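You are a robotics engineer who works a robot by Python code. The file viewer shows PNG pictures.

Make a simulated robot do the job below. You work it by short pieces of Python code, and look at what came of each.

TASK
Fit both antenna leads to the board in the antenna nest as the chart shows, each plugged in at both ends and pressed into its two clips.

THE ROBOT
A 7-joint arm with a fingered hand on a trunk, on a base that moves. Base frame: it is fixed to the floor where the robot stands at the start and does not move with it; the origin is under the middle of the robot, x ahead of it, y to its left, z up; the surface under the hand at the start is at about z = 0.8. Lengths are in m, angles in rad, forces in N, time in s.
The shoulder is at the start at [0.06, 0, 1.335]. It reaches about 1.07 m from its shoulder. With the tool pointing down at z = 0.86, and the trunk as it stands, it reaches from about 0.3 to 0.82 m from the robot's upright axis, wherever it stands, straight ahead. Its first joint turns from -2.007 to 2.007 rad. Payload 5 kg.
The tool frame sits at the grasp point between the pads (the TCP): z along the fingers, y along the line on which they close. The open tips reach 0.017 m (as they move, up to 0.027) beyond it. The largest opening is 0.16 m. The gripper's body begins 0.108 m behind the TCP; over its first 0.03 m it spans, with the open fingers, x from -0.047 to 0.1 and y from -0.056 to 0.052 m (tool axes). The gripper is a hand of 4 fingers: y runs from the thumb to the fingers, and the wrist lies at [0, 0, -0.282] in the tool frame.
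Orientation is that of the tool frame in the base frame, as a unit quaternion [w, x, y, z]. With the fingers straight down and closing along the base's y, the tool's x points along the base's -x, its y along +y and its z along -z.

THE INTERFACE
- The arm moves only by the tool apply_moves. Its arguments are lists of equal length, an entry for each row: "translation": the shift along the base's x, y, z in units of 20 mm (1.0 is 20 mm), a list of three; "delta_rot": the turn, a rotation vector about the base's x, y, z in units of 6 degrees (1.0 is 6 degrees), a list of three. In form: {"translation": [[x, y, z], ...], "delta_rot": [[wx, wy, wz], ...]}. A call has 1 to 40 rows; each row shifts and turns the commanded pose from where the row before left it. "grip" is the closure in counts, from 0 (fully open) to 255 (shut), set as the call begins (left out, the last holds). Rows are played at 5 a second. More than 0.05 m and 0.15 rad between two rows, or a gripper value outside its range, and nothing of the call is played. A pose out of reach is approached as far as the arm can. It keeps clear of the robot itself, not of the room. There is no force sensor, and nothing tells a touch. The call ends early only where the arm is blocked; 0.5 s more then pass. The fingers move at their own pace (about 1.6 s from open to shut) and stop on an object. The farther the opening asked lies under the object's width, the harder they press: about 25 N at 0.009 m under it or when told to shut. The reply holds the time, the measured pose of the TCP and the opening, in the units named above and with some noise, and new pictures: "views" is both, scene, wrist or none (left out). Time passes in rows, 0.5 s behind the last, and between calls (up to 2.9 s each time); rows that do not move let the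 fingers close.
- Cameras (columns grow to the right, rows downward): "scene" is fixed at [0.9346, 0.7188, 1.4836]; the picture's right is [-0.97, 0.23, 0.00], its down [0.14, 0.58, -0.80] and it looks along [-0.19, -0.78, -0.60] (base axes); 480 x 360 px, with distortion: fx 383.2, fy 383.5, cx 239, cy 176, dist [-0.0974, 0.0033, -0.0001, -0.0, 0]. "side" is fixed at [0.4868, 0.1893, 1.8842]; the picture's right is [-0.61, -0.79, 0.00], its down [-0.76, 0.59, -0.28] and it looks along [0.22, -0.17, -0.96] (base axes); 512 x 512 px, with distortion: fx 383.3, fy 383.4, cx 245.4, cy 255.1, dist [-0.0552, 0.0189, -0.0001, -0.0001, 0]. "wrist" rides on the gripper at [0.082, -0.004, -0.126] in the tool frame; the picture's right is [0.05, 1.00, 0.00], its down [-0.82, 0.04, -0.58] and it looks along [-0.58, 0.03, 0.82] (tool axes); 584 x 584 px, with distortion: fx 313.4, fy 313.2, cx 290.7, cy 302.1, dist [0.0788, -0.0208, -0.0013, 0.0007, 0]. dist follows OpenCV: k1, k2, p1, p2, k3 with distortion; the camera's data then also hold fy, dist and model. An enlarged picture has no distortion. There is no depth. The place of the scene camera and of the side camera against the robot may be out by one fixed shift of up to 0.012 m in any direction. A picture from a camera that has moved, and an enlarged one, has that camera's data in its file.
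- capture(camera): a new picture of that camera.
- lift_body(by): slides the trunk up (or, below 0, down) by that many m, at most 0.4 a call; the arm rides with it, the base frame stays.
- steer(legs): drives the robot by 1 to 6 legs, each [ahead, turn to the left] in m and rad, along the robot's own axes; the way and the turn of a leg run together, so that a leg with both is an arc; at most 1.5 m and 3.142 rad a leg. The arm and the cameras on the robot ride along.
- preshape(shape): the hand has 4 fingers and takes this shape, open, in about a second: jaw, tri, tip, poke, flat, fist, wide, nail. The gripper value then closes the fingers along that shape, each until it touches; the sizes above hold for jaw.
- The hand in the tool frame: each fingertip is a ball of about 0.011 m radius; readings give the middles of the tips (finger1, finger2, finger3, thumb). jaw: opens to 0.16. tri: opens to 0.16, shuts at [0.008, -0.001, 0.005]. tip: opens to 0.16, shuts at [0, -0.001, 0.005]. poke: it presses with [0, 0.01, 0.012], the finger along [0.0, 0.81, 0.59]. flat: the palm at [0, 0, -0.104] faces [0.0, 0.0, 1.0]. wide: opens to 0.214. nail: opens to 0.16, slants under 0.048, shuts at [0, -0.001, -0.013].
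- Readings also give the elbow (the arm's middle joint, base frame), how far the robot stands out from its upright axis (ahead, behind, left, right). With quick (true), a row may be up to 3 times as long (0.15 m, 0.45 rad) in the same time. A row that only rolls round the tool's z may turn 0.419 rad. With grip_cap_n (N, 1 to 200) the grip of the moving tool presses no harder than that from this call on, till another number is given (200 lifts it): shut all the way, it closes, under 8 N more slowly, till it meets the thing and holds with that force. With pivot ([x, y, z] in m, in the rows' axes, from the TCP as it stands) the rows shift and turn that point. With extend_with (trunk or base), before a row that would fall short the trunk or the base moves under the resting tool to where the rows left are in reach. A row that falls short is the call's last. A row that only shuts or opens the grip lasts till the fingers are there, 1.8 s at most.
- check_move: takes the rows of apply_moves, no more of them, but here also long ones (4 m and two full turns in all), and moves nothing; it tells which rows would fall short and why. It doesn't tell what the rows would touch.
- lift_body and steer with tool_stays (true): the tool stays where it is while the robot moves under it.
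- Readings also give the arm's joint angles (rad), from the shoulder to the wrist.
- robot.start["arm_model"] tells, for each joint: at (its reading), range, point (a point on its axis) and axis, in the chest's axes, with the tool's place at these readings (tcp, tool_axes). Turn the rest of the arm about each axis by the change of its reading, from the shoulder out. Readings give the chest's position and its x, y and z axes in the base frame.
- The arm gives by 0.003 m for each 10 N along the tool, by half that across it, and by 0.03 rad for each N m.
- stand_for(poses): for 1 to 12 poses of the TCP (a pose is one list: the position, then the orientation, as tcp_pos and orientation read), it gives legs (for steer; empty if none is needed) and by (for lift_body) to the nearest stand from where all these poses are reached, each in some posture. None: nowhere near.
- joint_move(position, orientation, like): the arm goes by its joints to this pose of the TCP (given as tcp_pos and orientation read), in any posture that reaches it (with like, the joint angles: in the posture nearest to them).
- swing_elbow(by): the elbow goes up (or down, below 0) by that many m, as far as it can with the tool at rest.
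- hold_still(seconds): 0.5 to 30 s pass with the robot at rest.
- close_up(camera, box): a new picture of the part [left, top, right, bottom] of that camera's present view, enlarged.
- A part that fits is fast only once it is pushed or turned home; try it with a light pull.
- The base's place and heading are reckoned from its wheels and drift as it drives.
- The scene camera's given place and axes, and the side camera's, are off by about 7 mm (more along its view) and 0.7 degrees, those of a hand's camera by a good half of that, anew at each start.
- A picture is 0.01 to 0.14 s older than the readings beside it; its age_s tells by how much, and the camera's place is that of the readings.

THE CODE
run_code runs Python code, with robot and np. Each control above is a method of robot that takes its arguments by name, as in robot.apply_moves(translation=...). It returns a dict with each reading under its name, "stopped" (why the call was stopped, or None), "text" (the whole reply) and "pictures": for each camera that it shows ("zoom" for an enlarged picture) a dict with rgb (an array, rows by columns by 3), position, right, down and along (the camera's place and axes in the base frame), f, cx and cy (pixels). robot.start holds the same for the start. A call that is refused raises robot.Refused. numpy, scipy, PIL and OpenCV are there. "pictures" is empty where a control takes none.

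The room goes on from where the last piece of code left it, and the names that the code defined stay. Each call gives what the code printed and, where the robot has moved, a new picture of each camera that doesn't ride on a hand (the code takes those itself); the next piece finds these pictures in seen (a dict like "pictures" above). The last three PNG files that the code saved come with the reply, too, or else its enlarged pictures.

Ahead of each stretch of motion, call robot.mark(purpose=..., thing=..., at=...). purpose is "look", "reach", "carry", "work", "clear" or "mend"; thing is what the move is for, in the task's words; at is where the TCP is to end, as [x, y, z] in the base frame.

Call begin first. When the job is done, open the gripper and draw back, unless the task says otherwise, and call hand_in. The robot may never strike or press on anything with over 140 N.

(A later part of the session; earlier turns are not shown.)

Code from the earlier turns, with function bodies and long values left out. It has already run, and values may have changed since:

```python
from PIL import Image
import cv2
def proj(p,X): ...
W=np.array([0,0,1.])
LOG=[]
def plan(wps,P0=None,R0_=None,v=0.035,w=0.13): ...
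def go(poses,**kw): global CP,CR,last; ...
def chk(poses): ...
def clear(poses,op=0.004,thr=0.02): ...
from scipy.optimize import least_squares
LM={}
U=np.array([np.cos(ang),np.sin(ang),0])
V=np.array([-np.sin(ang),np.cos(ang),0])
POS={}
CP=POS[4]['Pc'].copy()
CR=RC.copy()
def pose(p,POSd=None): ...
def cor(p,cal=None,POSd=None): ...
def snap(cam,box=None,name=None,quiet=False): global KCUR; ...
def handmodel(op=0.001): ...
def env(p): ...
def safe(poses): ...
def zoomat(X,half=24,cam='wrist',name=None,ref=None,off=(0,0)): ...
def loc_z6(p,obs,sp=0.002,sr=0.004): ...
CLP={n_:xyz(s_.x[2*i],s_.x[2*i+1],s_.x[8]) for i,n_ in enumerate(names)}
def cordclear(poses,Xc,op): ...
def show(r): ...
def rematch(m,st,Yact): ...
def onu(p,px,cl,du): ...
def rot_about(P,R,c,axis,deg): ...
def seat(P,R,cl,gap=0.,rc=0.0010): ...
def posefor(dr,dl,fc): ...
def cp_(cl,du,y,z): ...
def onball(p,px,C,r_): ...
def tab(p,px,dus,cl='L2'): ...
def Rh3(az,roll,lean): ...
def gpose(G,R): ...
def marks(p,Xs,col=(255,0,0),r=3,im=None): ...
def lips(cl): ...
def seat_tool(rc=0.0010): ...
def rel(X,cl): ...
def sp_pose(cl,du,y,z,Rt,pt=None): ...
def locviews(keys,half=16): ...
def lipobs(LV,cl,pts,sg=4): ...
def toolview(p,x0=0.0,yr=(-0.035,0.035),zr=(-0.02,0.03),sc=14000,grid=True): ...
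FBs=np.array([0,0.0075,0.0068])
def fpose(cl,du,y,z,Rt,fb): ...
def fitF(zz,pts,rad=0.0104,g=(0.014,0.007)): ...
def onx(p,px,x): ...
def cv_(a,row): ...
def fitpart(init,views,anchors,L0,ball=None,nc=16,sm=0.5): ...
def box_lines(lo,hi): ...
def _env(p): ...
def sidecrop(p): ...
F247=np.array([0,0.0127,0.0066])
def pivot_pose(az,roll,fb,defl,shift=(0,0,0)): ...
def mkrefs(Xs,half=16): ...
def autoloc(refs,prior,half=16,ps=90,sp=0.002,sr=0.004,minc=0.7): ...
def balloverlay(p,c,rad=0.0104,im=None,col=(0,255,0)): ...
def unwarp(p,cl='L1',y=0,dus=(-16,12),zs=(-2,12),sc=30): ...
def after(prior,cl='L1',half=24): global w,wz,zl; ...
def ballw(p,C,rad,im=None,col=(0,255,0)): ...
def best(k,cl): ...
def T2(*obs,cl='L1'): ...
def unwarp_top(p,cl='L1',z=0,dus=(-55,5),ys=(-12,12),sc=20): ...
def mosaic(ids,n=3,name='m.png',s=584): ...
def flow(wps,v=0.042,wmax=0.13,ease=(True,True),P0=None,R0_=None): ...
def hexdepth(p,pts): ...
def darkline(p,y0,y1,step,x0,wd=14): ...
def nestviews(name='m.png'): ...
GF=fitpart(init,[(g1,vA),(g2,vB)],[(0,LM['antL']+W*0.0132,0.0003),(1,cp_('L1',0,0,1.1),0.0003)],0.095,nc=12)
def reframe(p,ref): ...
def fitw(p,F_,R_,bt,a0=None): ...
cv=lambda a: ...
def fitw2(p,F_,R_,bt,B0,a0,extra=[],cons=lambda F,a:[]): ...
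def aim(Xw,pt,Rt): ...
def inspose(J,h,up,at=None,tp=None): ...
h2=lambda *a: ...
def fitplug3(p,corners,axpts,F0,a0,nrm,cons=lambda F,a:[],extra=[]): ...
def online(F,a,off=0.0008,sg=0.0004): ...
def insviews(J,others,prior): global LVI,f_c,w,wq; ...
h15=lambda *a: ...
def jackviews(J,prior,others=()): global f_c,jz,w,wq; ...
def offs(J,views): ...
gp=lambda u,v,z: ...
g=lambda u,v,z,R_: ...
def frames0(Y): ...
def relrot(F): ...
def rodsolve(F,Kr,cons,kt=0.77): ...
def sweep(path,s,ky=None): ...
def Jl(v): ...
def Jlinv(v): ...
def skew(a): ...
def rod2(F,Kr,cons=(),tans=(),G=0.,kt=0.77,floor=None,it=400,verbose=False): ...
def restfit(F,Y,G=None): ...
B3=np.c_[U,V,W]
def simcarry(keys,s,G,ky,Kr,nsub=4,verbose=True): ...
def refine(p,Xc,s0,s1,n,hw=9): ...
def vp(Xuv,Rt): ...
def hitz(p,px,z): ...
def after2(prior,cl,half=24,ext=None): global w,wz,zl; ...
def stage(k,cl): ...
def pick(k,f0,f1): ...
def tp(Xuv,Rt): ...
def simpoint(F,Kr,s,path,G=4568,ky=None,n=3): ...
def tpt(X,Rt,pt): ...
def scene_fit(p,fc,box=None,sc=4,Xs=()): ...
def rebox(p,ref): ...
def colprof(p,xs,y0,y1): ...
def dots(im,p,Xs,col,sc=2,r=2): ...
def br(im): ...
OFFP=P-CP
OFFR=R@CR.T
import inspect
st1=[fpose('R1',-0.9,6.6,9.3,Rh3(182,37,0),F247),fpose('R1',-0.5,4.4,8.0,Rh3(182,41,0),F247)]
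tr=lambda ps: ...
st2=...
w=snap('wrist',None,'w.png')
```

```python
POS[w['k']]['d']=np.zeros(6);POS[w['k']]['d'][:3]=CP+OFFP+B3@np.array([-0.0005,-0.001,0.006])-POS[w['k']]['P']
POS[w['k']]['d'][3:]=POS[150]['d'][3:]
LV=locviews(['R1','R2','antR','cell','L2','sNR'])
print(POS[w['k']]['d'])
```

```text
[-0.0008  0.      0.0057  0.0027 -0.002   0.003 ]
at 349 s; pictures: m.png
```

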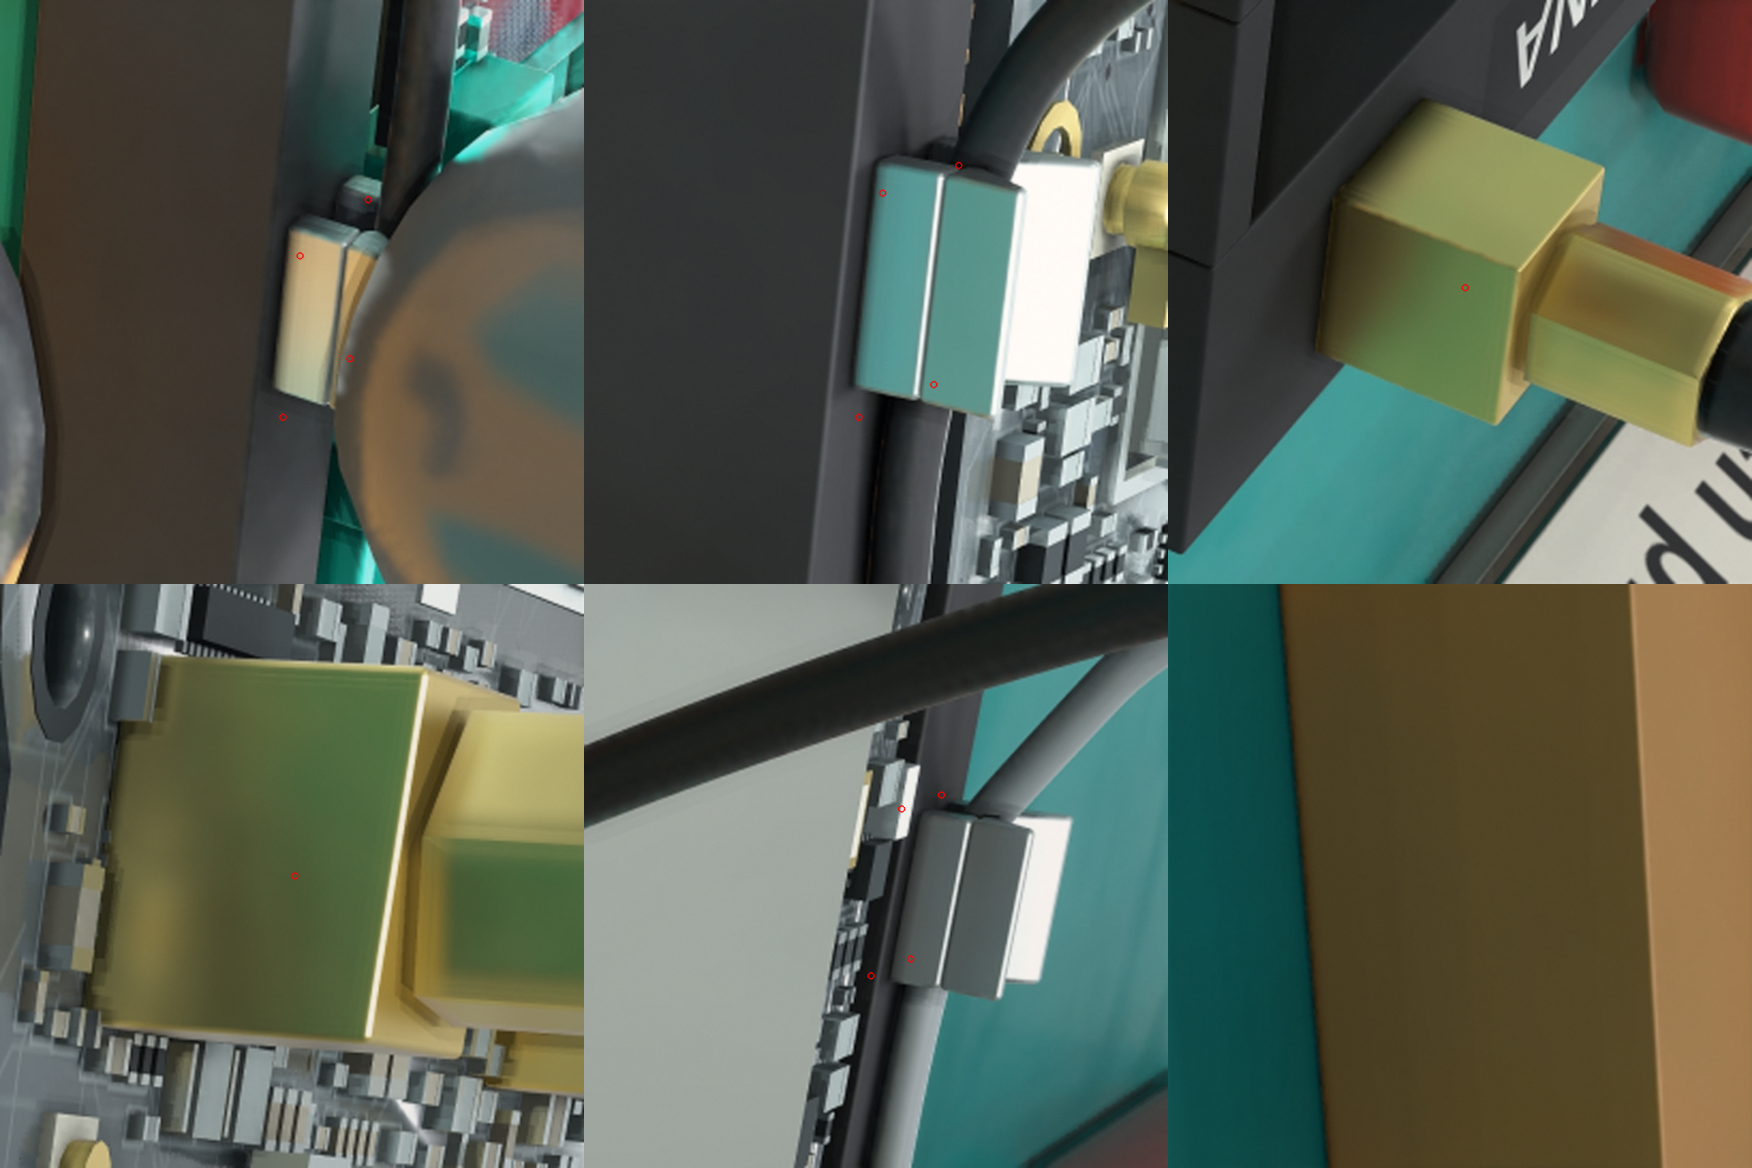

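```python
print([rel(X,'R2') for X in lips('R2')])
obs=[(cp_('R2',-2.95,-2.4,4.3),(441,187),LV['R2'],4),(cp_('R2',2.95,-2.4,4.3),(409,415),LV['R2'],4),(cp_('R2',-2.95,2.4,4.3),(516,162),LV['R2'],4),(cp_('R2',2.95,2.4,4.3),(488,384),LV['R2'],4),
(cp_('L2',-2.95,-2.4,4.3),(449,245),LV['L2'],5),(cp_('L2',2.95,-2.4,4.3),(417,414),LV['L2'],5),(cp_('L2',-2.95,2.4,4.3),(488,233),LV['L2'],5),(cp_('L2',2.95,2.4,4.3),(456,398),LV['L2'],5),
(cp_('R1',-2.95,-1.6,0),(290,228),LV['R1'],10),(cp_('R1',2.95,-1.6,0),(276,387),LV['R1'],10)]
loc_z6(w,obs,sp=0.004,sr=0.004)
d151=POS[w['k']]['d'].copy()
REFS=mkrefs([LM['antR'],LM['cell'],cp_('R2',0,0,3),cp_('L2',0,0,3)])
fc=after2(d151,'R1')
Image.fromarray(unwarp(zoomat(cp_('R1',0,0,3),40),'R1')).save('u.png')
```

```text
[array([-2.9, -2.4,  4.2]), array([ 2.9, -2.4,  4.2]), array([-2.9,  2.4,  4.2]), array([2.9, 2.4, 4.2])]
loc [ 0.42  0.23  1.8  -9.76  1.73 13.19] [ 0.1  0.   0.8  0.5 -0.1 -0.  -0.6  0.6 -0.  -0.6 -0.5 -0.4 -0.1 -0.7 -0.6 -0.3  0.9 -0.   0.5  0.5]
match [1.0, 1.0, 1.0, 1.0]
loc [ 0.42  0.23  1.8  -9.76  1.73 13.19] [0. 0. 0. 0. 0. 0. 0. 0.]
defl [ 0.5 -0.3  2.1] rot [-0.35 -0.26  0.69]
F by reading [ 1.   3.  12.9] T [  2.2 -18.1 -14.7]
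at 349 s; pictures: m.png, u.png
```

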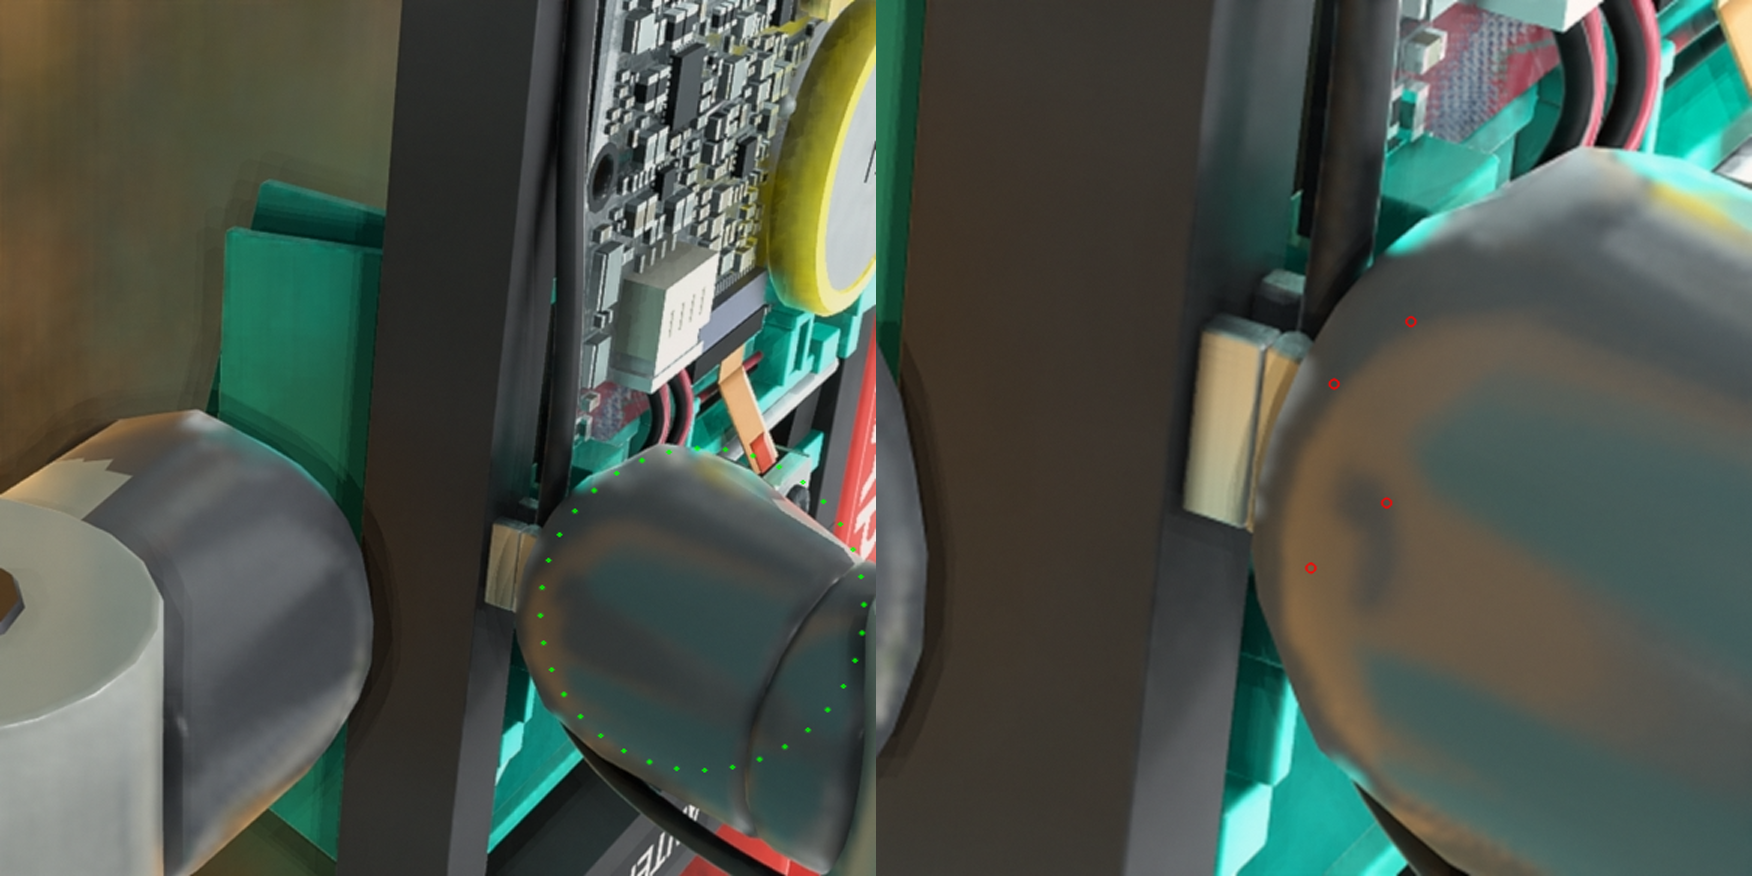

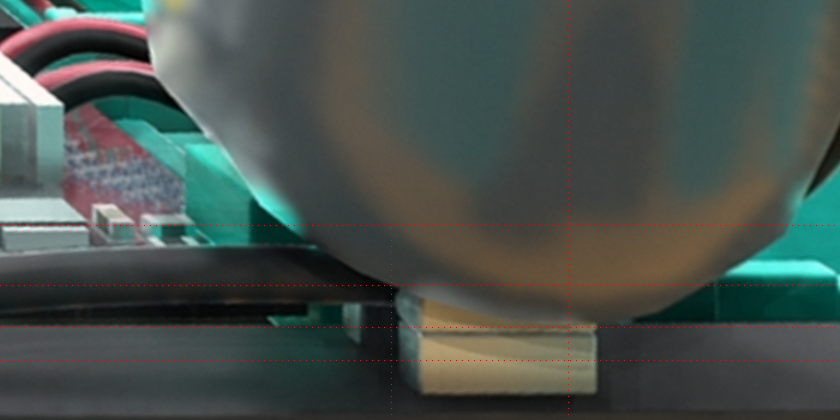

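```python
for k in range(136,152):
    ps=[p for p in LOG if p['k']==k and p['cam']=='wrist']
    if not ps: continue
    p=ps[0];P,R=pose(p);ft=p['tips'];fcc=ft[1]*[0,1,1]+[0,0.0011,0.0008]
    cl='R2' if k<149 else 'R1'
    print(k,POS[k].get('t'),'roll',round(np.degrees(np.arccos(-R[2,2])),1),'F',rel(P+R@fcc,cl),'tip',ft[1],'d',(POS[k]['d']*1e3).round(1),'rd-chain',((p['P']-POS[k]['P'])*1e3).round(1),[(q['id'],round(q['f'])) for q in ps][-4:])
print(POS[151].keys())
```

```text
136 321.1 roll 28.0 F [  4.2 -31.2  74.7] tip [-0.0003  0.007   0.0058] d [-0.5  0.7 -0.2  0.6  1.   0.8] rd-chain [ 6.  -3.4  0.2] [(873, 313), (875, 2546), (876, 2546)]
137 323.9 roll 28.0 F [  4.  -30.5  75.9] tip [0.     0.0075 0.0063] d [-0.7  0.9 -0.1  0.8  0.4  0.3] rd-chain [ 6.5 -2.7  0.5] [(878, 313), (880, 2546), (881, 842)]
138 324.6 roll 28.0 F [  4.5 -30.2  73. ] tip [0.     0.0075 0.0063] d [-0.2  0.6 -0.3  0.7  0.9  0.8] rd-chain [ 5.3 -3.4  0.6] [(884, 313), (886, 2546)]
139 327.0 roll 28.0 F [  4.4 -31.4  73.8] tip [-0.0004  0.0068  0.0051] d [-0.2  0.6 -0.4  0.7  0.9  0.8] rd-chain [ 5.3 -3.4  0.6] [(887, 313), (889, 2546)]
140 329.5 roll 33.0 F [ 0.1  2.6 24.2] tip [-0.0004  0.0068  0.0051] d [ 0.1 -0.7  1.   0.2 -0.6  2. ] rd-chain [ 6.2 -2.9  0.1] [(895, 5108), (896, 5108), (897, 2546), (898, 772)]
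141 331.1 roll 33.1 F [-1.7  2.5 14.4] tip [-0.0009  0.0077  0.0045] d [-0.6 -1.4  3.2 -0.4 -1.8  0.6] rd-chain [ 5.3 -4.7  3.2] [(905, 5108), (906, 5108), (907, 1668), (908, 3816)]
142 331.9 roll 41.2 F [-1.4  1.7 13.3] tip [-0.0001  0.0102  0.0056] d [-1.  -0.6  4.9 -1.3 -1.3  0.2] rd-chain [ 6.2 -4.3  4.7] [(916, 5108), (917, 5108), (918, 5108), (919, 1153)]
143 333.4 roll 59.1 F [-0.8  0.1 12.7] tip [-0.0004  0.0164  0.0067] d [-1.2 -0.6  2.4  0.1 -0.1 -0.3] rd-chain [ 4.6 -4.2  2.5] [(934, 5108), (935, 5108), (936, 5108), (937, 5108)]
144 336.3 roll 59.4 F [ 9.4 -0.9  8.7] tip [-0.0005  0.0106  0.0063] d [-0.4 -0.   2.8  2.1 -2.1 -2.1] rd-chain [ 5.2 -2.9  3.4] [(943, 5108), (944, 5108), (945, 1668), (946, 3058)]
145 338.6 roll 59.4 F [-0.4 -1.3 10.6] tip [0.0005 0.014  0.0069] d [ 0.3 -1.7  2.7  0.6 -3.6 -3.2] rd-chain [ 5.2 -5.1  2.5] [(952, 5108), (953, 5108), (954, 1668), (955, 3058)]
146 339.7 roll 59.0 F [-1.3 -0.4 14.9] tip [-0.0002  0.0104  0.0056] d [-0.8  0.2  0.7  0.3 -1.4 -1.5] rd-chain [ 4.3 -3.1  0.9] [(961, 5108), (962, 5108), (963, 1668), (964, 3054)]
147 340.6 roll 59.1 F [ 1.4  2.2 21.6] tip [0.0002 0.0127 0.0059] d [-0.8 -0.3  0.9  0.6 -0.7 -2.5] rd-chain [ 5.3 -3.1  0.5] [(971, 5108), (972, 1668), (973, 3054), (974, 741)]
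148 344.0 roll 24.0 F [34.5 10.3 38.8] tip [0.0006 0.008  0.0057] d [-0.2 -0.2  1.5 -1.3 -2.7  0.6] rd-chain [ 6.2 -4.2  0.2] [(982, 5108), (983, 5108), (984, 5108), (985, 5108)]
149 345.9 roll 33.0 F [-1.7  4.4 20.2] tip [0.0006 0.008  0.0057] d [-0.6  0.3  0.9  1.8 -1.   1.2] rd-chain [ 6.2 -3.5  0.3] [(998, 5108), (999, 5108), (1000, 5108), (1001, 5108)]
150 347.3 roll 33.3 F [-0.3  3.4 14.2] tip [-0.0002  0.0085  0.0059] d [-1.2 -0.7  3.5  2.7 -2.   3. ] rd-chain [ 5.1 -3.   2.8] [(1008, 1668), (1009, 3816), (1010, 1676), (1011, 313)]
151 349.5 roll 60.1 F [ 1.   3.  12.9] tip [0.0004 0.0177 0.0078] d [ 0.4  0.2  1.8 -9.8  1.7 13.2] rd-chain [ 4.3 -3.5  2.5] [(1027, 5108), (1028, 1668), (1029, 3822), (1030, 2294)]
dict_keys(['Pc', 'Rc', 'P', 'R', 'd', 't'])
at 349 s; pictures: none, as the robot has not moved
```

```python
ims=[]
for k in (143,147):
    for p in LOG:
        if p['k']==k and p['cam']=='wrist' and p['f']>1500: 
            im=marks(p,sum([list(lips(c)) for c in CLP],[])+[LM['antR'],LM['cell']]);cv2.putText(im,f"{k}:{p['id']}",(5,25),0,0.8,(255,255,0),2);ims.append(cv2.resize(im,(438,438)))
print(len(ims))
while len(ims)%4: ims.append(np.zeros_like(ims[0]))
Image.fromarray(np.vstack([np.hstack(ims[i:i+4]) for i in range(0,len(ims),4)])).save('m.png')
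```

```text
22
at 349 s; pictures: none, as the robot has not moved
```

View m.png

```text
The path m.png is not an absolute path, it should start with `/`. Maybe you meant /m.png?
```

```python
Image.fromarray(np.vstack([np.hstack(ims[i:i+4]) for i in range(0,12,4)])).save('a1.png')
Image.fromarray(np.vstack([np.hstack(ims[i:i+4]) for i in range(12,24,4)])).save('a2.png')
import os;print(os.getcwd())
```

```text
/workdir/runs/start0
at 349 s; pictures: a1.png, a2.png
```

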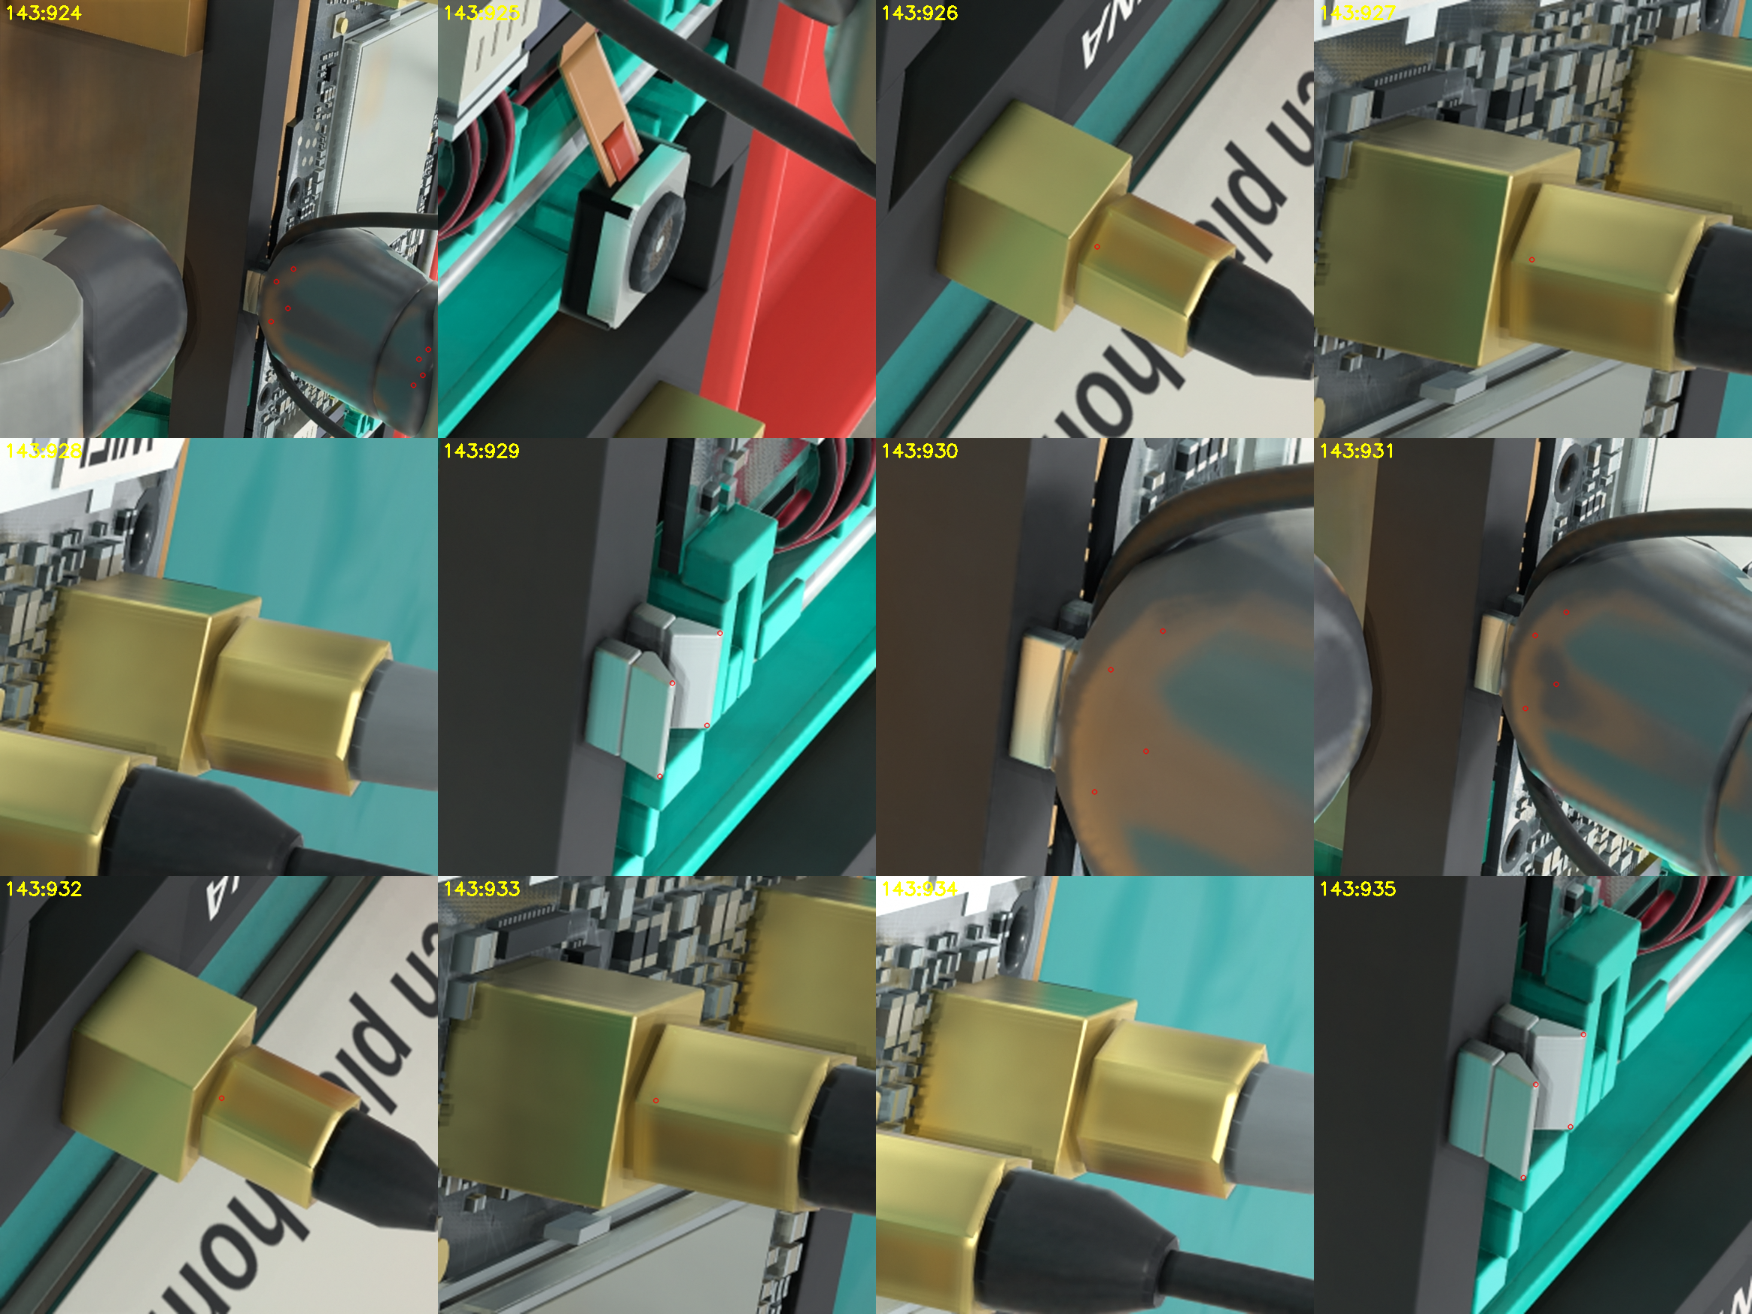

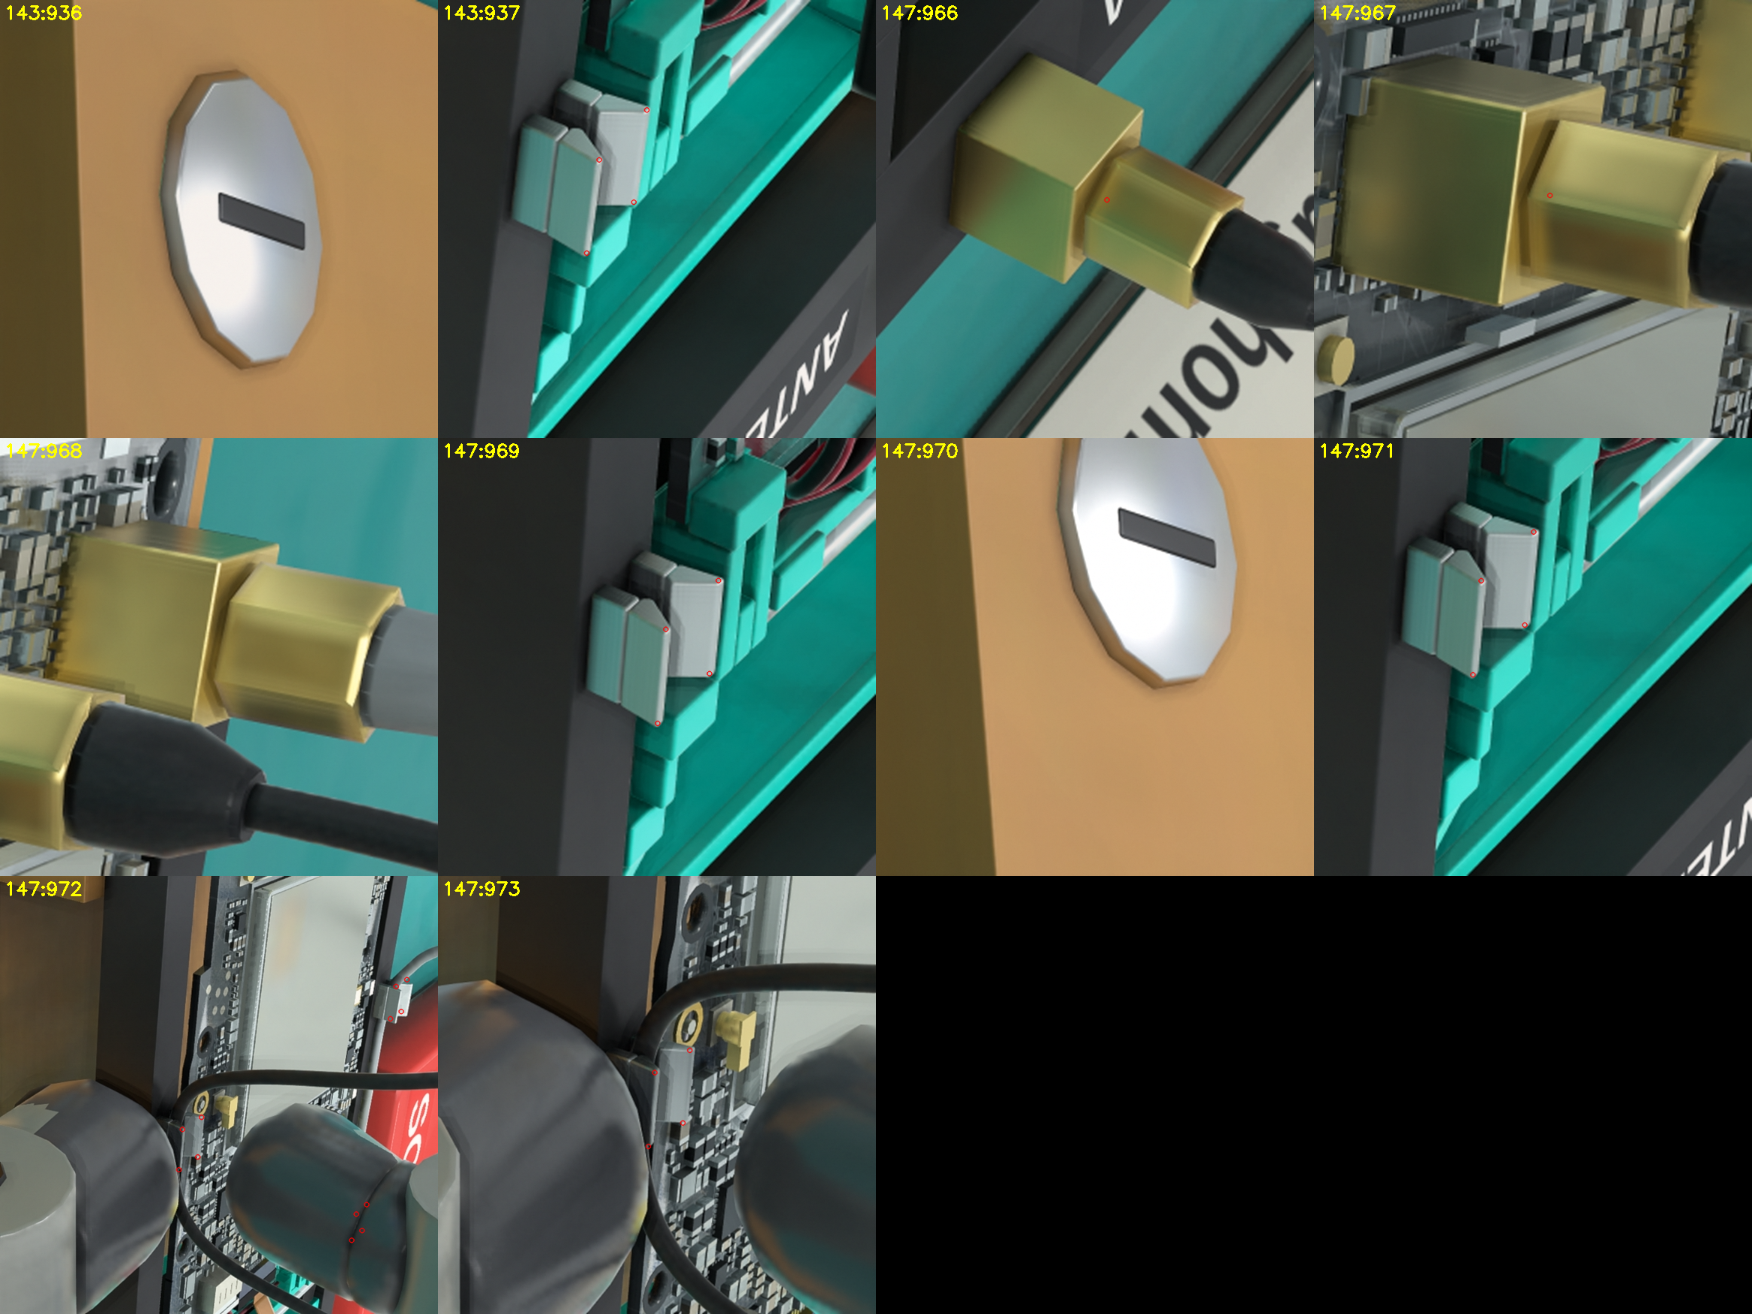

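```python
s_=584/438
A=LOG[926];Bc=LOG[927];Rr=LOG[929]
pts={'a0':[(A,np.array([193,236])*s_),(LV['antR'],(1517-1168,266))],
'a1':[(A,np.array([181,330])*s_),(LV['antR'],(1498-1168,424))],
'a2':[(A,np.array([255,157])*s_),(LV['antR'],(1603-1168,170))],
'c0':[(Bc,np.array([1510-1314,176])*s_),(LV['cell'],(426,675-584))],
'c1':[(Bc,np.array([1479-1314,366])*s_),(LV['cell'],(368,1036-584))],
'r0':[(Rr,np.array([597-438,647-438])*s_),(LV['R1'],(291,229))],
'r1':[(Rr,np.array([587-438,738-438])*s_),(LV['R1'],(276,387))],
'r2':[(Rr,np.array([622-438,756-438])*s_),(LV['R1'],(330,404))]}
X0={'a0':LM['antR']-U*0.0038-V*0.0038-W*0.001,'a1':LM['antR']+U*0.0038-V*0.0038-W*0.001,'a2':LM['antR']-U*0.0038+V*0.0038-W*0.001,
'c0':LM['cell']-U*0.0038-V*0.0038-W*0.001,'c1':LM['cell']+U*0.0038-V*0.0038-W*0.001,'r0':cp_('R1',-2.95,-2,0),'r1':cp_('R1',2.95,-2,0),'r2':cp_('R1',2.95,-2,2.3)}
ks=list(pts);k=151
pr=np.r_[d151[:3],0,0,0]
def f(x):
    r=[]
    for i,n in enumerate(ks):
        X=X0[n]+x[6+3*i:9+3*i]
        for p,a in pts[n]: r+=list((proj(cor(p,None,{k:x[:6]}),X)-np.array(a))/4)
        r+=list(x[6+3*i:9+3*i]/(0.0004 if n[0]=='r' else 0.0008))
    for X,a,pp,s in obs[:4]: r+=list((proj(cor(pp,None,{k:x[:6]}),X)-np.array(a))/5)
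    return np.r_[r,(x[:3]-pr[:3])/0.004,x[3:6]/0.004]
s=least_squares(f,np.r_[pr,np.zeros(3*len(ks))],x_scale=0.001);print((s.x*1e3).round(1),s.fun.round(1))
POS[151]['d']=s.x[:6].copy();d151=s.x[:6].copy()
REFS=mkrefs([LM['antR'],LM['cell'],cp_('R2',0,0,3),cp_('L2',0,0,3)])
fc=after2(d151,'R1')
Image.fromarray(np.vstack([unwarp(zoomat(cp_('R1',0,0,3),40),'R1'),unwarp(LOG[931],'R2')])).save('u.png')
```

```text
[-0.6 -0.8  2.1 -1.6 -2.8  3.8 -0.1  0.2  0.6  0.1  0.2  0.8  0.1  0.1  0.7  0.6  0.6  0.6  0.4  0.5  0.6  0.2 -0.2 -0.2  0.1 -0.1 -0.2 -0.  -0.2
 -0.4] [-0.2 -0.4  0.   0.3 -0.1  0.2  0.8 -0.2 -0.1 -0.   0.   0.2  0.3  0.9  0.  -0.1 -0.2  0.   0.1  0.1  0.9 -0.1  0.4 -0.1 -0.3  0.7  0.8  0.7 -0.4
  0.2  0.2 -0.2  0.5  0.7  0.8 -0.2  0.5  0.4 -0.6  0.4 -0.5 -0.5 -0.2  0.5  0.2 -0.5  0.3 -0.2 -0.4 -0.2  0.   0.5 -0.  -0.1 -0.4 -0.9 -0.2  0.6
  0.6  0.5 -0.7  0.1 -0.9  0.2 -0.2 -0.3  0.1 -0.4 -0.7  0.9]
match [1.0, 1.0, 1.0, 1.0]
loc [-0.56 -0.83  2.14 -1.57 -2.83  3.79] [0. 0. 0. 0. 0. 0. 0. 0.]
defl [ 0.1 -1.7  2.4] rot [ 0.19 -0.28  0.15]
F by reading [ 0.8  1.5 13.4] T [  1.7 -19.3 -14.4]
at 349 s; pictures: m.png, u.png
```

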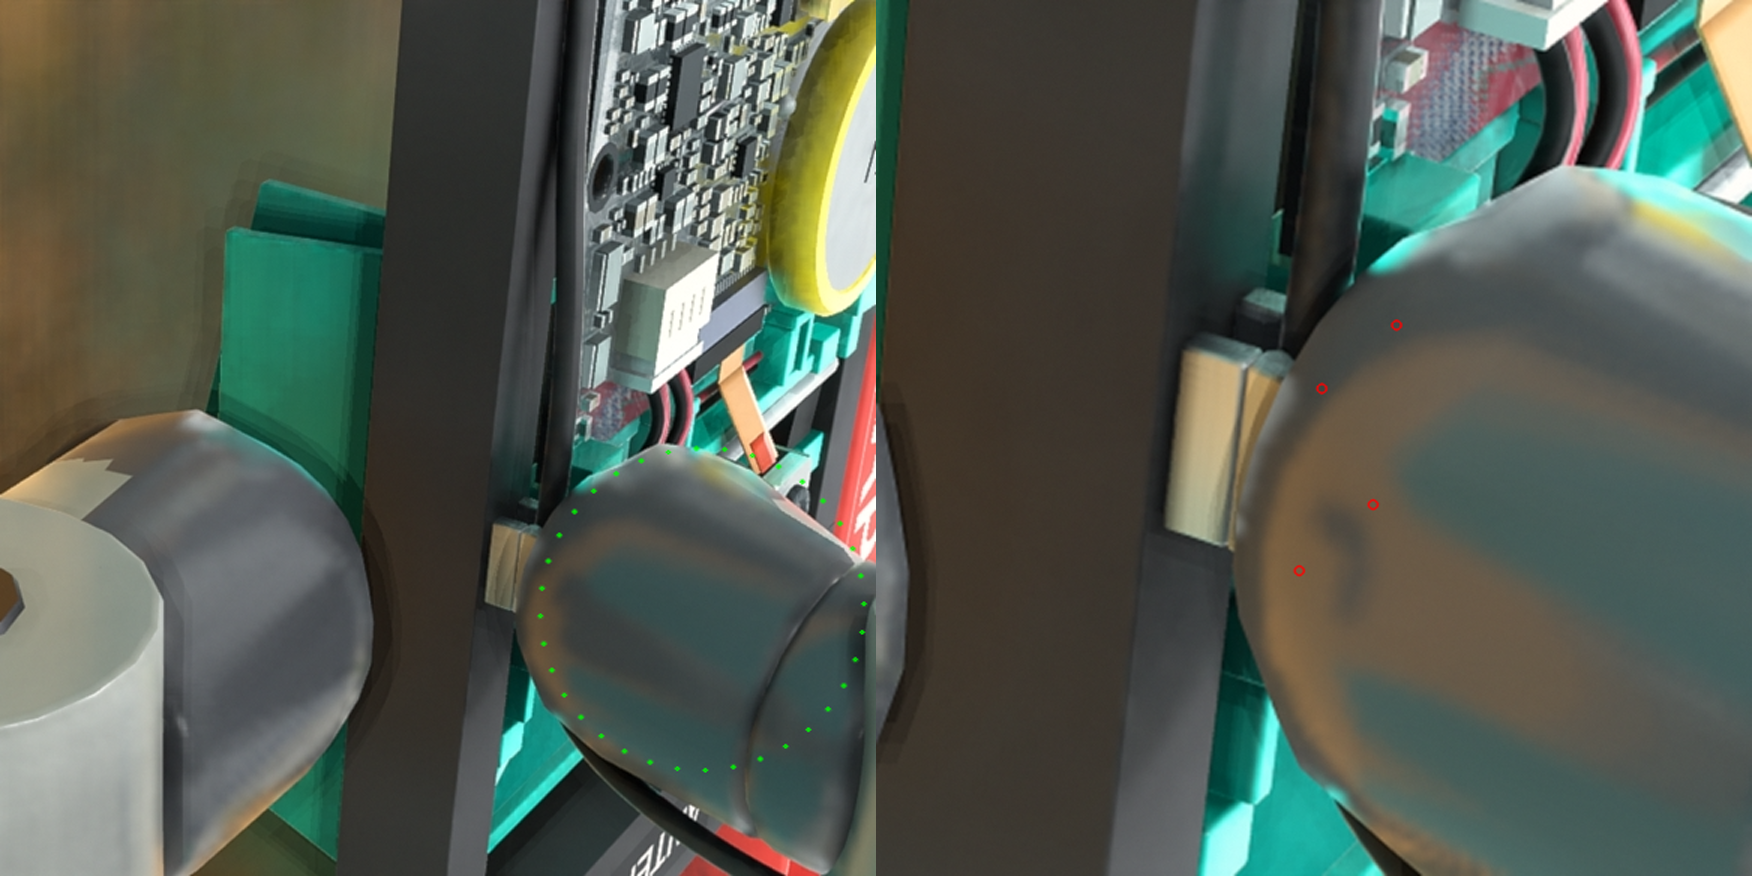

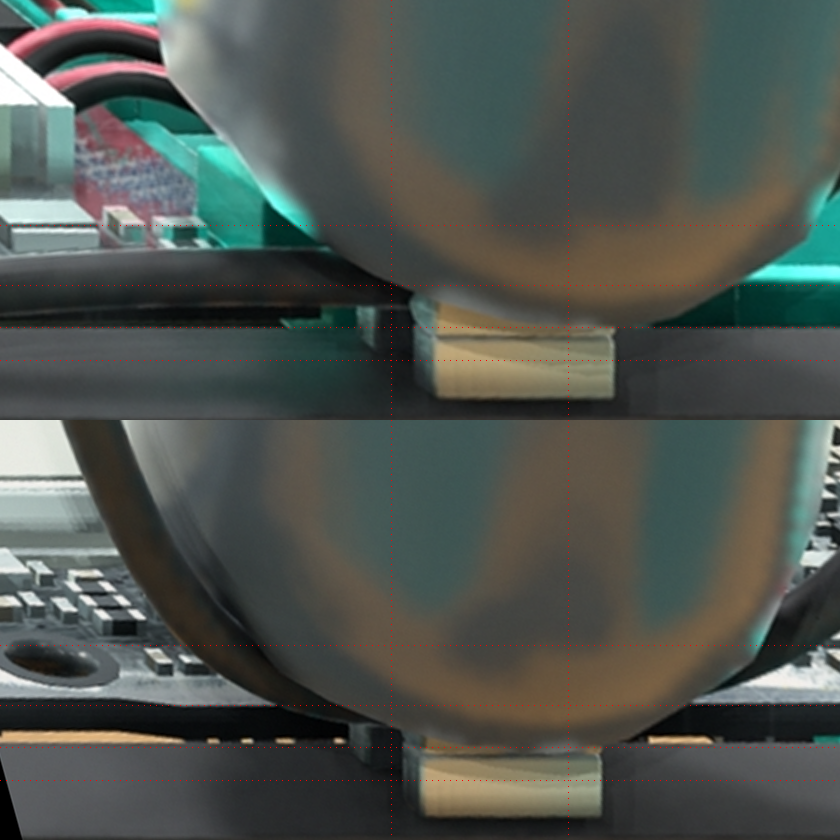

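```python
RG=Rh3(182,60.5,0)
ps=plan([fpose('R1',5.5,-1.5,6.6,RG,F247),fpose('R1',9.5,-1.1,6.3,RG,F247)],v=0.0009)
safe(ps)
robot.mark(purpose='work',thing='black lead into its far clip',at=[float(x) for x in ps[-1][0]])
go(ps,grip_cap_n=16)
fc=after2(d151,'R1',30,ext=B3@np.array([-0.0003,-0.001,0.0025]))
Image.fromarray(unwarp(zoomat(cp_('R1',0,0,3),40),'R1',dus=(-16,20))).save('u.png')
```

```text
rows 10 net turn 0.0
t 351.8 stopped None uv [ 0.0938 -0.0478  0.8495] err mm [-0.4  1.4  6.3] deg [ 0.5  -0.49  0.15]
 open 0.0048 tips [[0.03, 0.1261, -0.0148], [-0.0001, 0.0135, 0.0068], [-0.0296, 0.1238, -0.0141], [-0.0002, -0.0147, 0.004]] q [0.518, 1.396, -0.127, 1.66, -1.309, -1.424, 0.482] elbow [ 0.04 -0.24  1.37]
pose 152 reading-chain [-0.4  1.4  6.3] cam-chain [-2.3  2.3  4. ] [ 0.5  -0.49  0.15]
match [0.97, 0.99, 0.93, 0.95]
loc [-0.73  1.31  2.49  3.72 -6.76 -7.97] [-0.   1.5  0.2  1.9 -0.6 -2.3  0.6 -1. ]
defl [-1.   0.9  3.4] rot [ 0.66 -0.32 -0.53]
F by reading [ 8.5  1.5 11. ] T [  9.1 -16.3 -13.8]
at 352 s; pictures: scene, side, m.png, u.png
```

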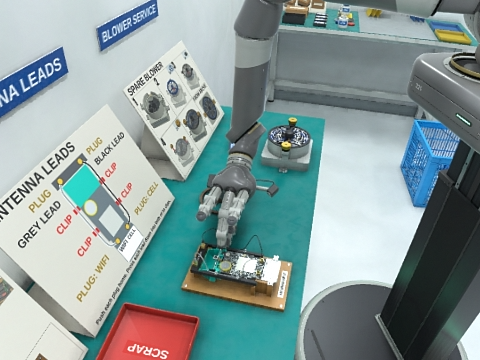

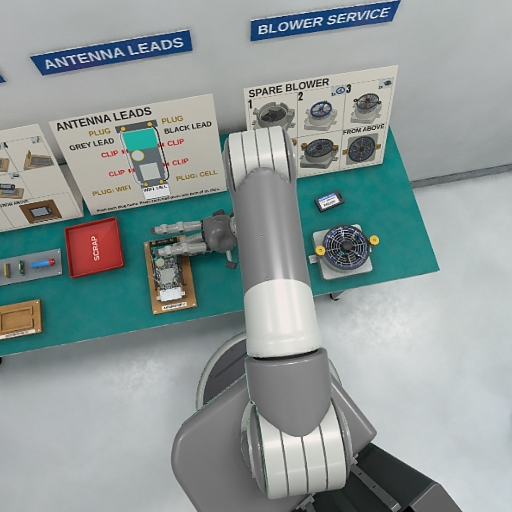

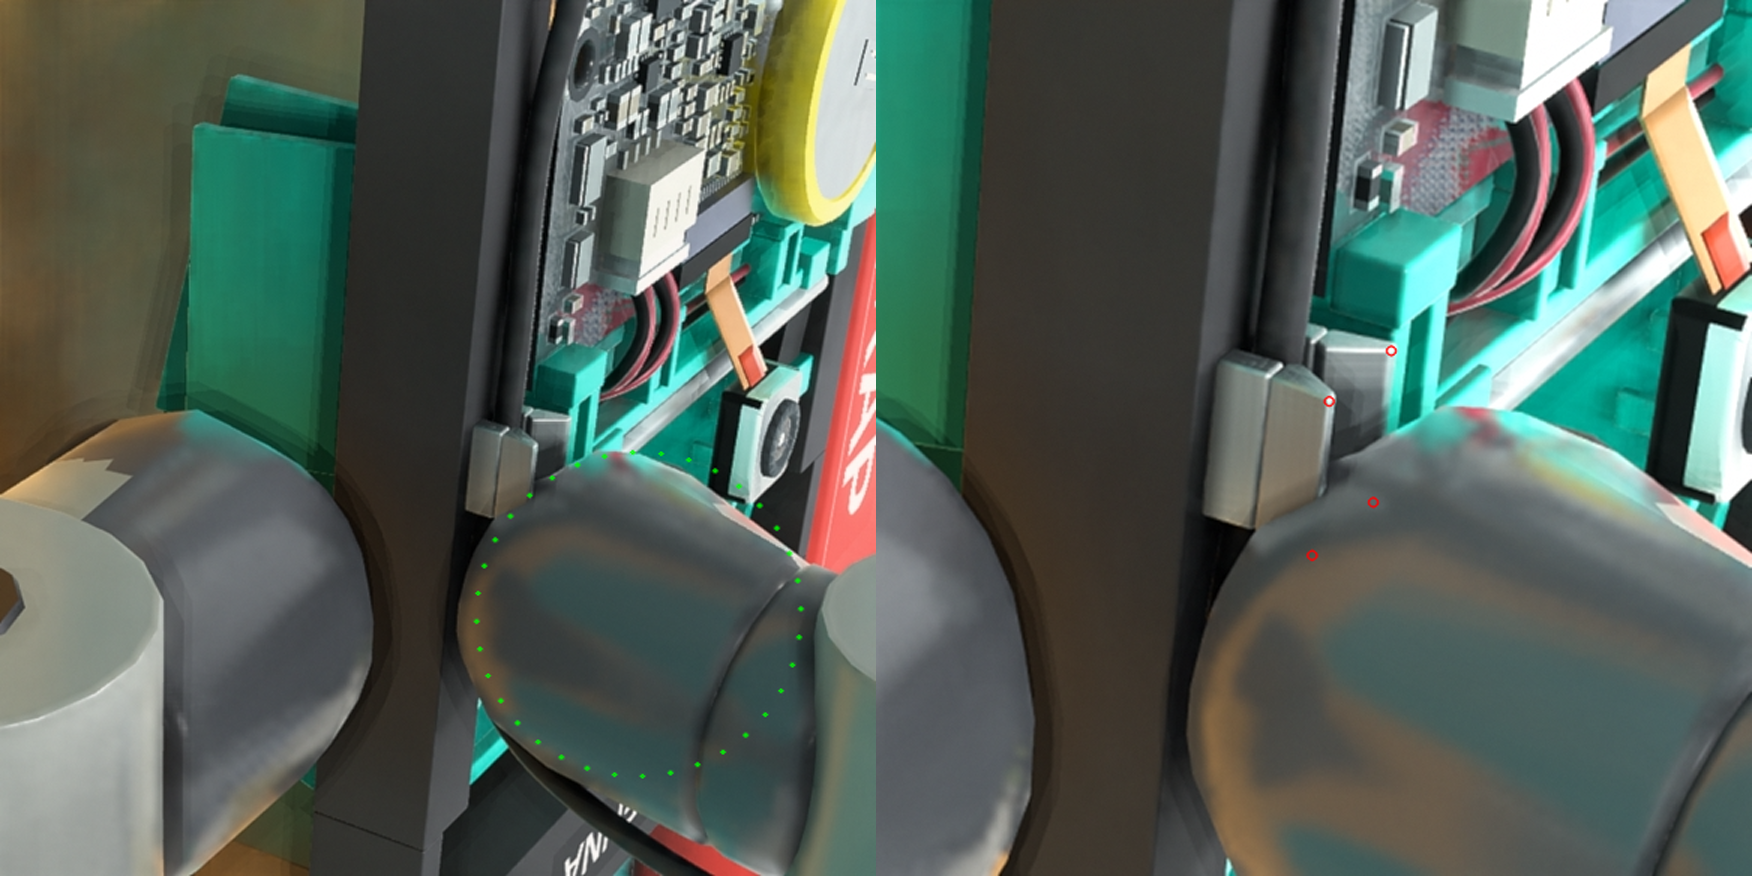

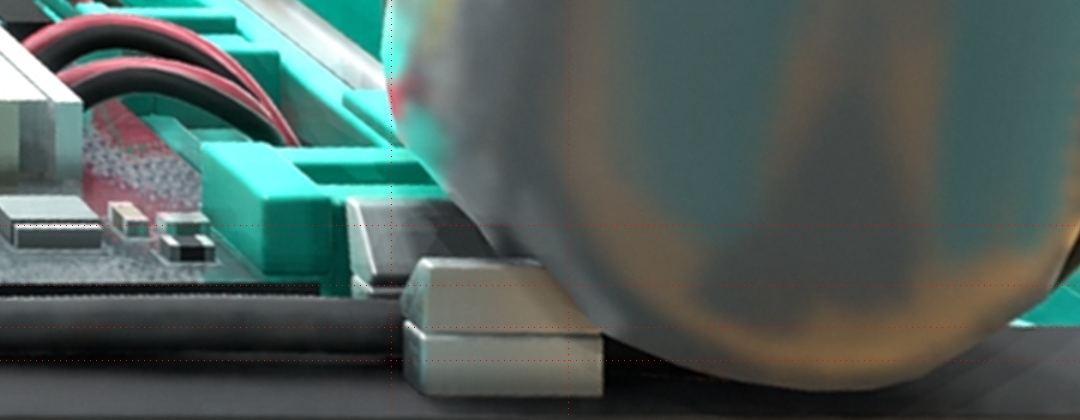

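```python
print(type(GF),np.shape(GF));print(np.array([rel(X,'L1') for X in GF[::max(1,len(GF)//14)]]))
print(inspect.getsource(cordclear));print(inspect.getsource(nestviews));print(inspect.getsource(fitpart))
w2=snap('wrist',[230,20,510,400],'w.png')
nestviews('n.png')
```

```text
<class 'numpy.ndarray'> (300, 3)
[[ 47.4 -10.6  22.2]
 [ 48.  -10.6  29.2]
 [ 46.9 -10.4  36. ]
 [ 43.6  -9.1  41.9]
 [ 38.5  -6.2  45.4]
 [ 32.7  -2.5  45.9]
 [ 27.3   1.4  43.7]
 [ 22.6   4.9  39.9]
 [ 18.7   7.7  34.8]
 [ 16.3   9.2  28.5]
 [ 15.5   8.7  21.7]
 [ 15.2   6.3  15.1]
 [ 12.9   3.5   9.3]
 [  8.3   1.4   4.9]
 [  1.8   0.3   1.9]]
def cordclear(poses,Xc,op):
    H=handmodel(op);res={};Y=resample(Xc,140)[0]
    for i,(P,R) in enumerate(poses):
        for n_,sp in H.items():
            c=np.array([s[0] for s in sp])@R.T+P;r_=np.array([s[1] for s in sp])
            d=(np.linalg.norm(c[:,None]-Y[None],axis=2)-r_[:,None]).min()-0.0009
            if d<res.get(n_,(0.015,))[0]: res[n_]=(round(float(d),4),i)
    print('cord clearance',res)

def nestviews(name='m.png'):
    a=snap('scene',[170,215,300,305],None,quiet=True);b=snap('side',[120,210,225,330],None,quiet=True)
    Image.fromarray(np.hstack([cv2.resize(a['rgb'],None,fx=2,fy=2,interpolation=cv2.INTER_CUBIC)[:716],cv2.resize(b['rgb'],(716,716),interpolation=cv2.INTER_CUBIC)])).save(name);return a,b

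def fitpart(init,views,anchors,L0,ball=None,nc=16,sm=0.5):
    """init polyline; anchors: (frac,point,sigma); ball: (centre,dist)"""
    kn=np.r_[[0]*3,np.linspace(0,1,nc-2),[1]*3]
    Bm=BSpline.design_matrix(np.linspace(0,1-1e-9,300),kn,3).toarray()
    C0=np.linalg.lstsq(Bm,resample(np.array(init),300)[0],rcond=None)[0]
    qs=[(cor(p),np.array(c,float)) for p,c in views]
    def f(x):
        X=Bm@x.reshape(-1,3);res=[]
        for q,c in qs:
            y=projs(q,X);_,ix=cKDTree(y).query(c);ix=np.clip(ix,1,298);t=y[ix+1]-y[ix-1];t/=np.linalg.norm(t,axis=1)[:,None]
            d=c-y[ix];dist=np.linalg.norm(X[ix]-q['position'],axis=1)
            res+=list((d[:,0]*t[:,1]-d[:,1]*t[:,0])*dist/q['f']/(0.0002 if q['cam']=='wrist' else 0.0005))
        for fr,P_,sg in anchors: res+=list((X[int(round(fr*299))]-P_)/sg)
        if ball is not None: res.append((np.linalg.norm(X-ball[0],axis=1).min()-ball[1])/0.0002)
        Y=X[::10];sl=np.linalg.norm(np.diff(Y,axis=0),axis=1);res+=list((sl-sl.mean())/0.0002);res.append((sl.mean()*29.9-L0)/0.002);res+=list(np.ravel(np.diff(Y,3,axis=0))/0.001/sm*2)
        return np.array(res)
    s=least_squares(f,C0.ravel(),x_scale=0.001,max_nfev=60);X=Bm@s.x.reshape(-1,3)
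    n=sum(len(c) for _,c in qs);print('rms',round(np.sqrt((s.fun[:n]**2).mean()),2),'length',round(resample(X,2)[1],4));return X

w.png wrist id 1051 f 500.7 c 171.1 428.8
at 352 s; pictures: w.png, n.png
```

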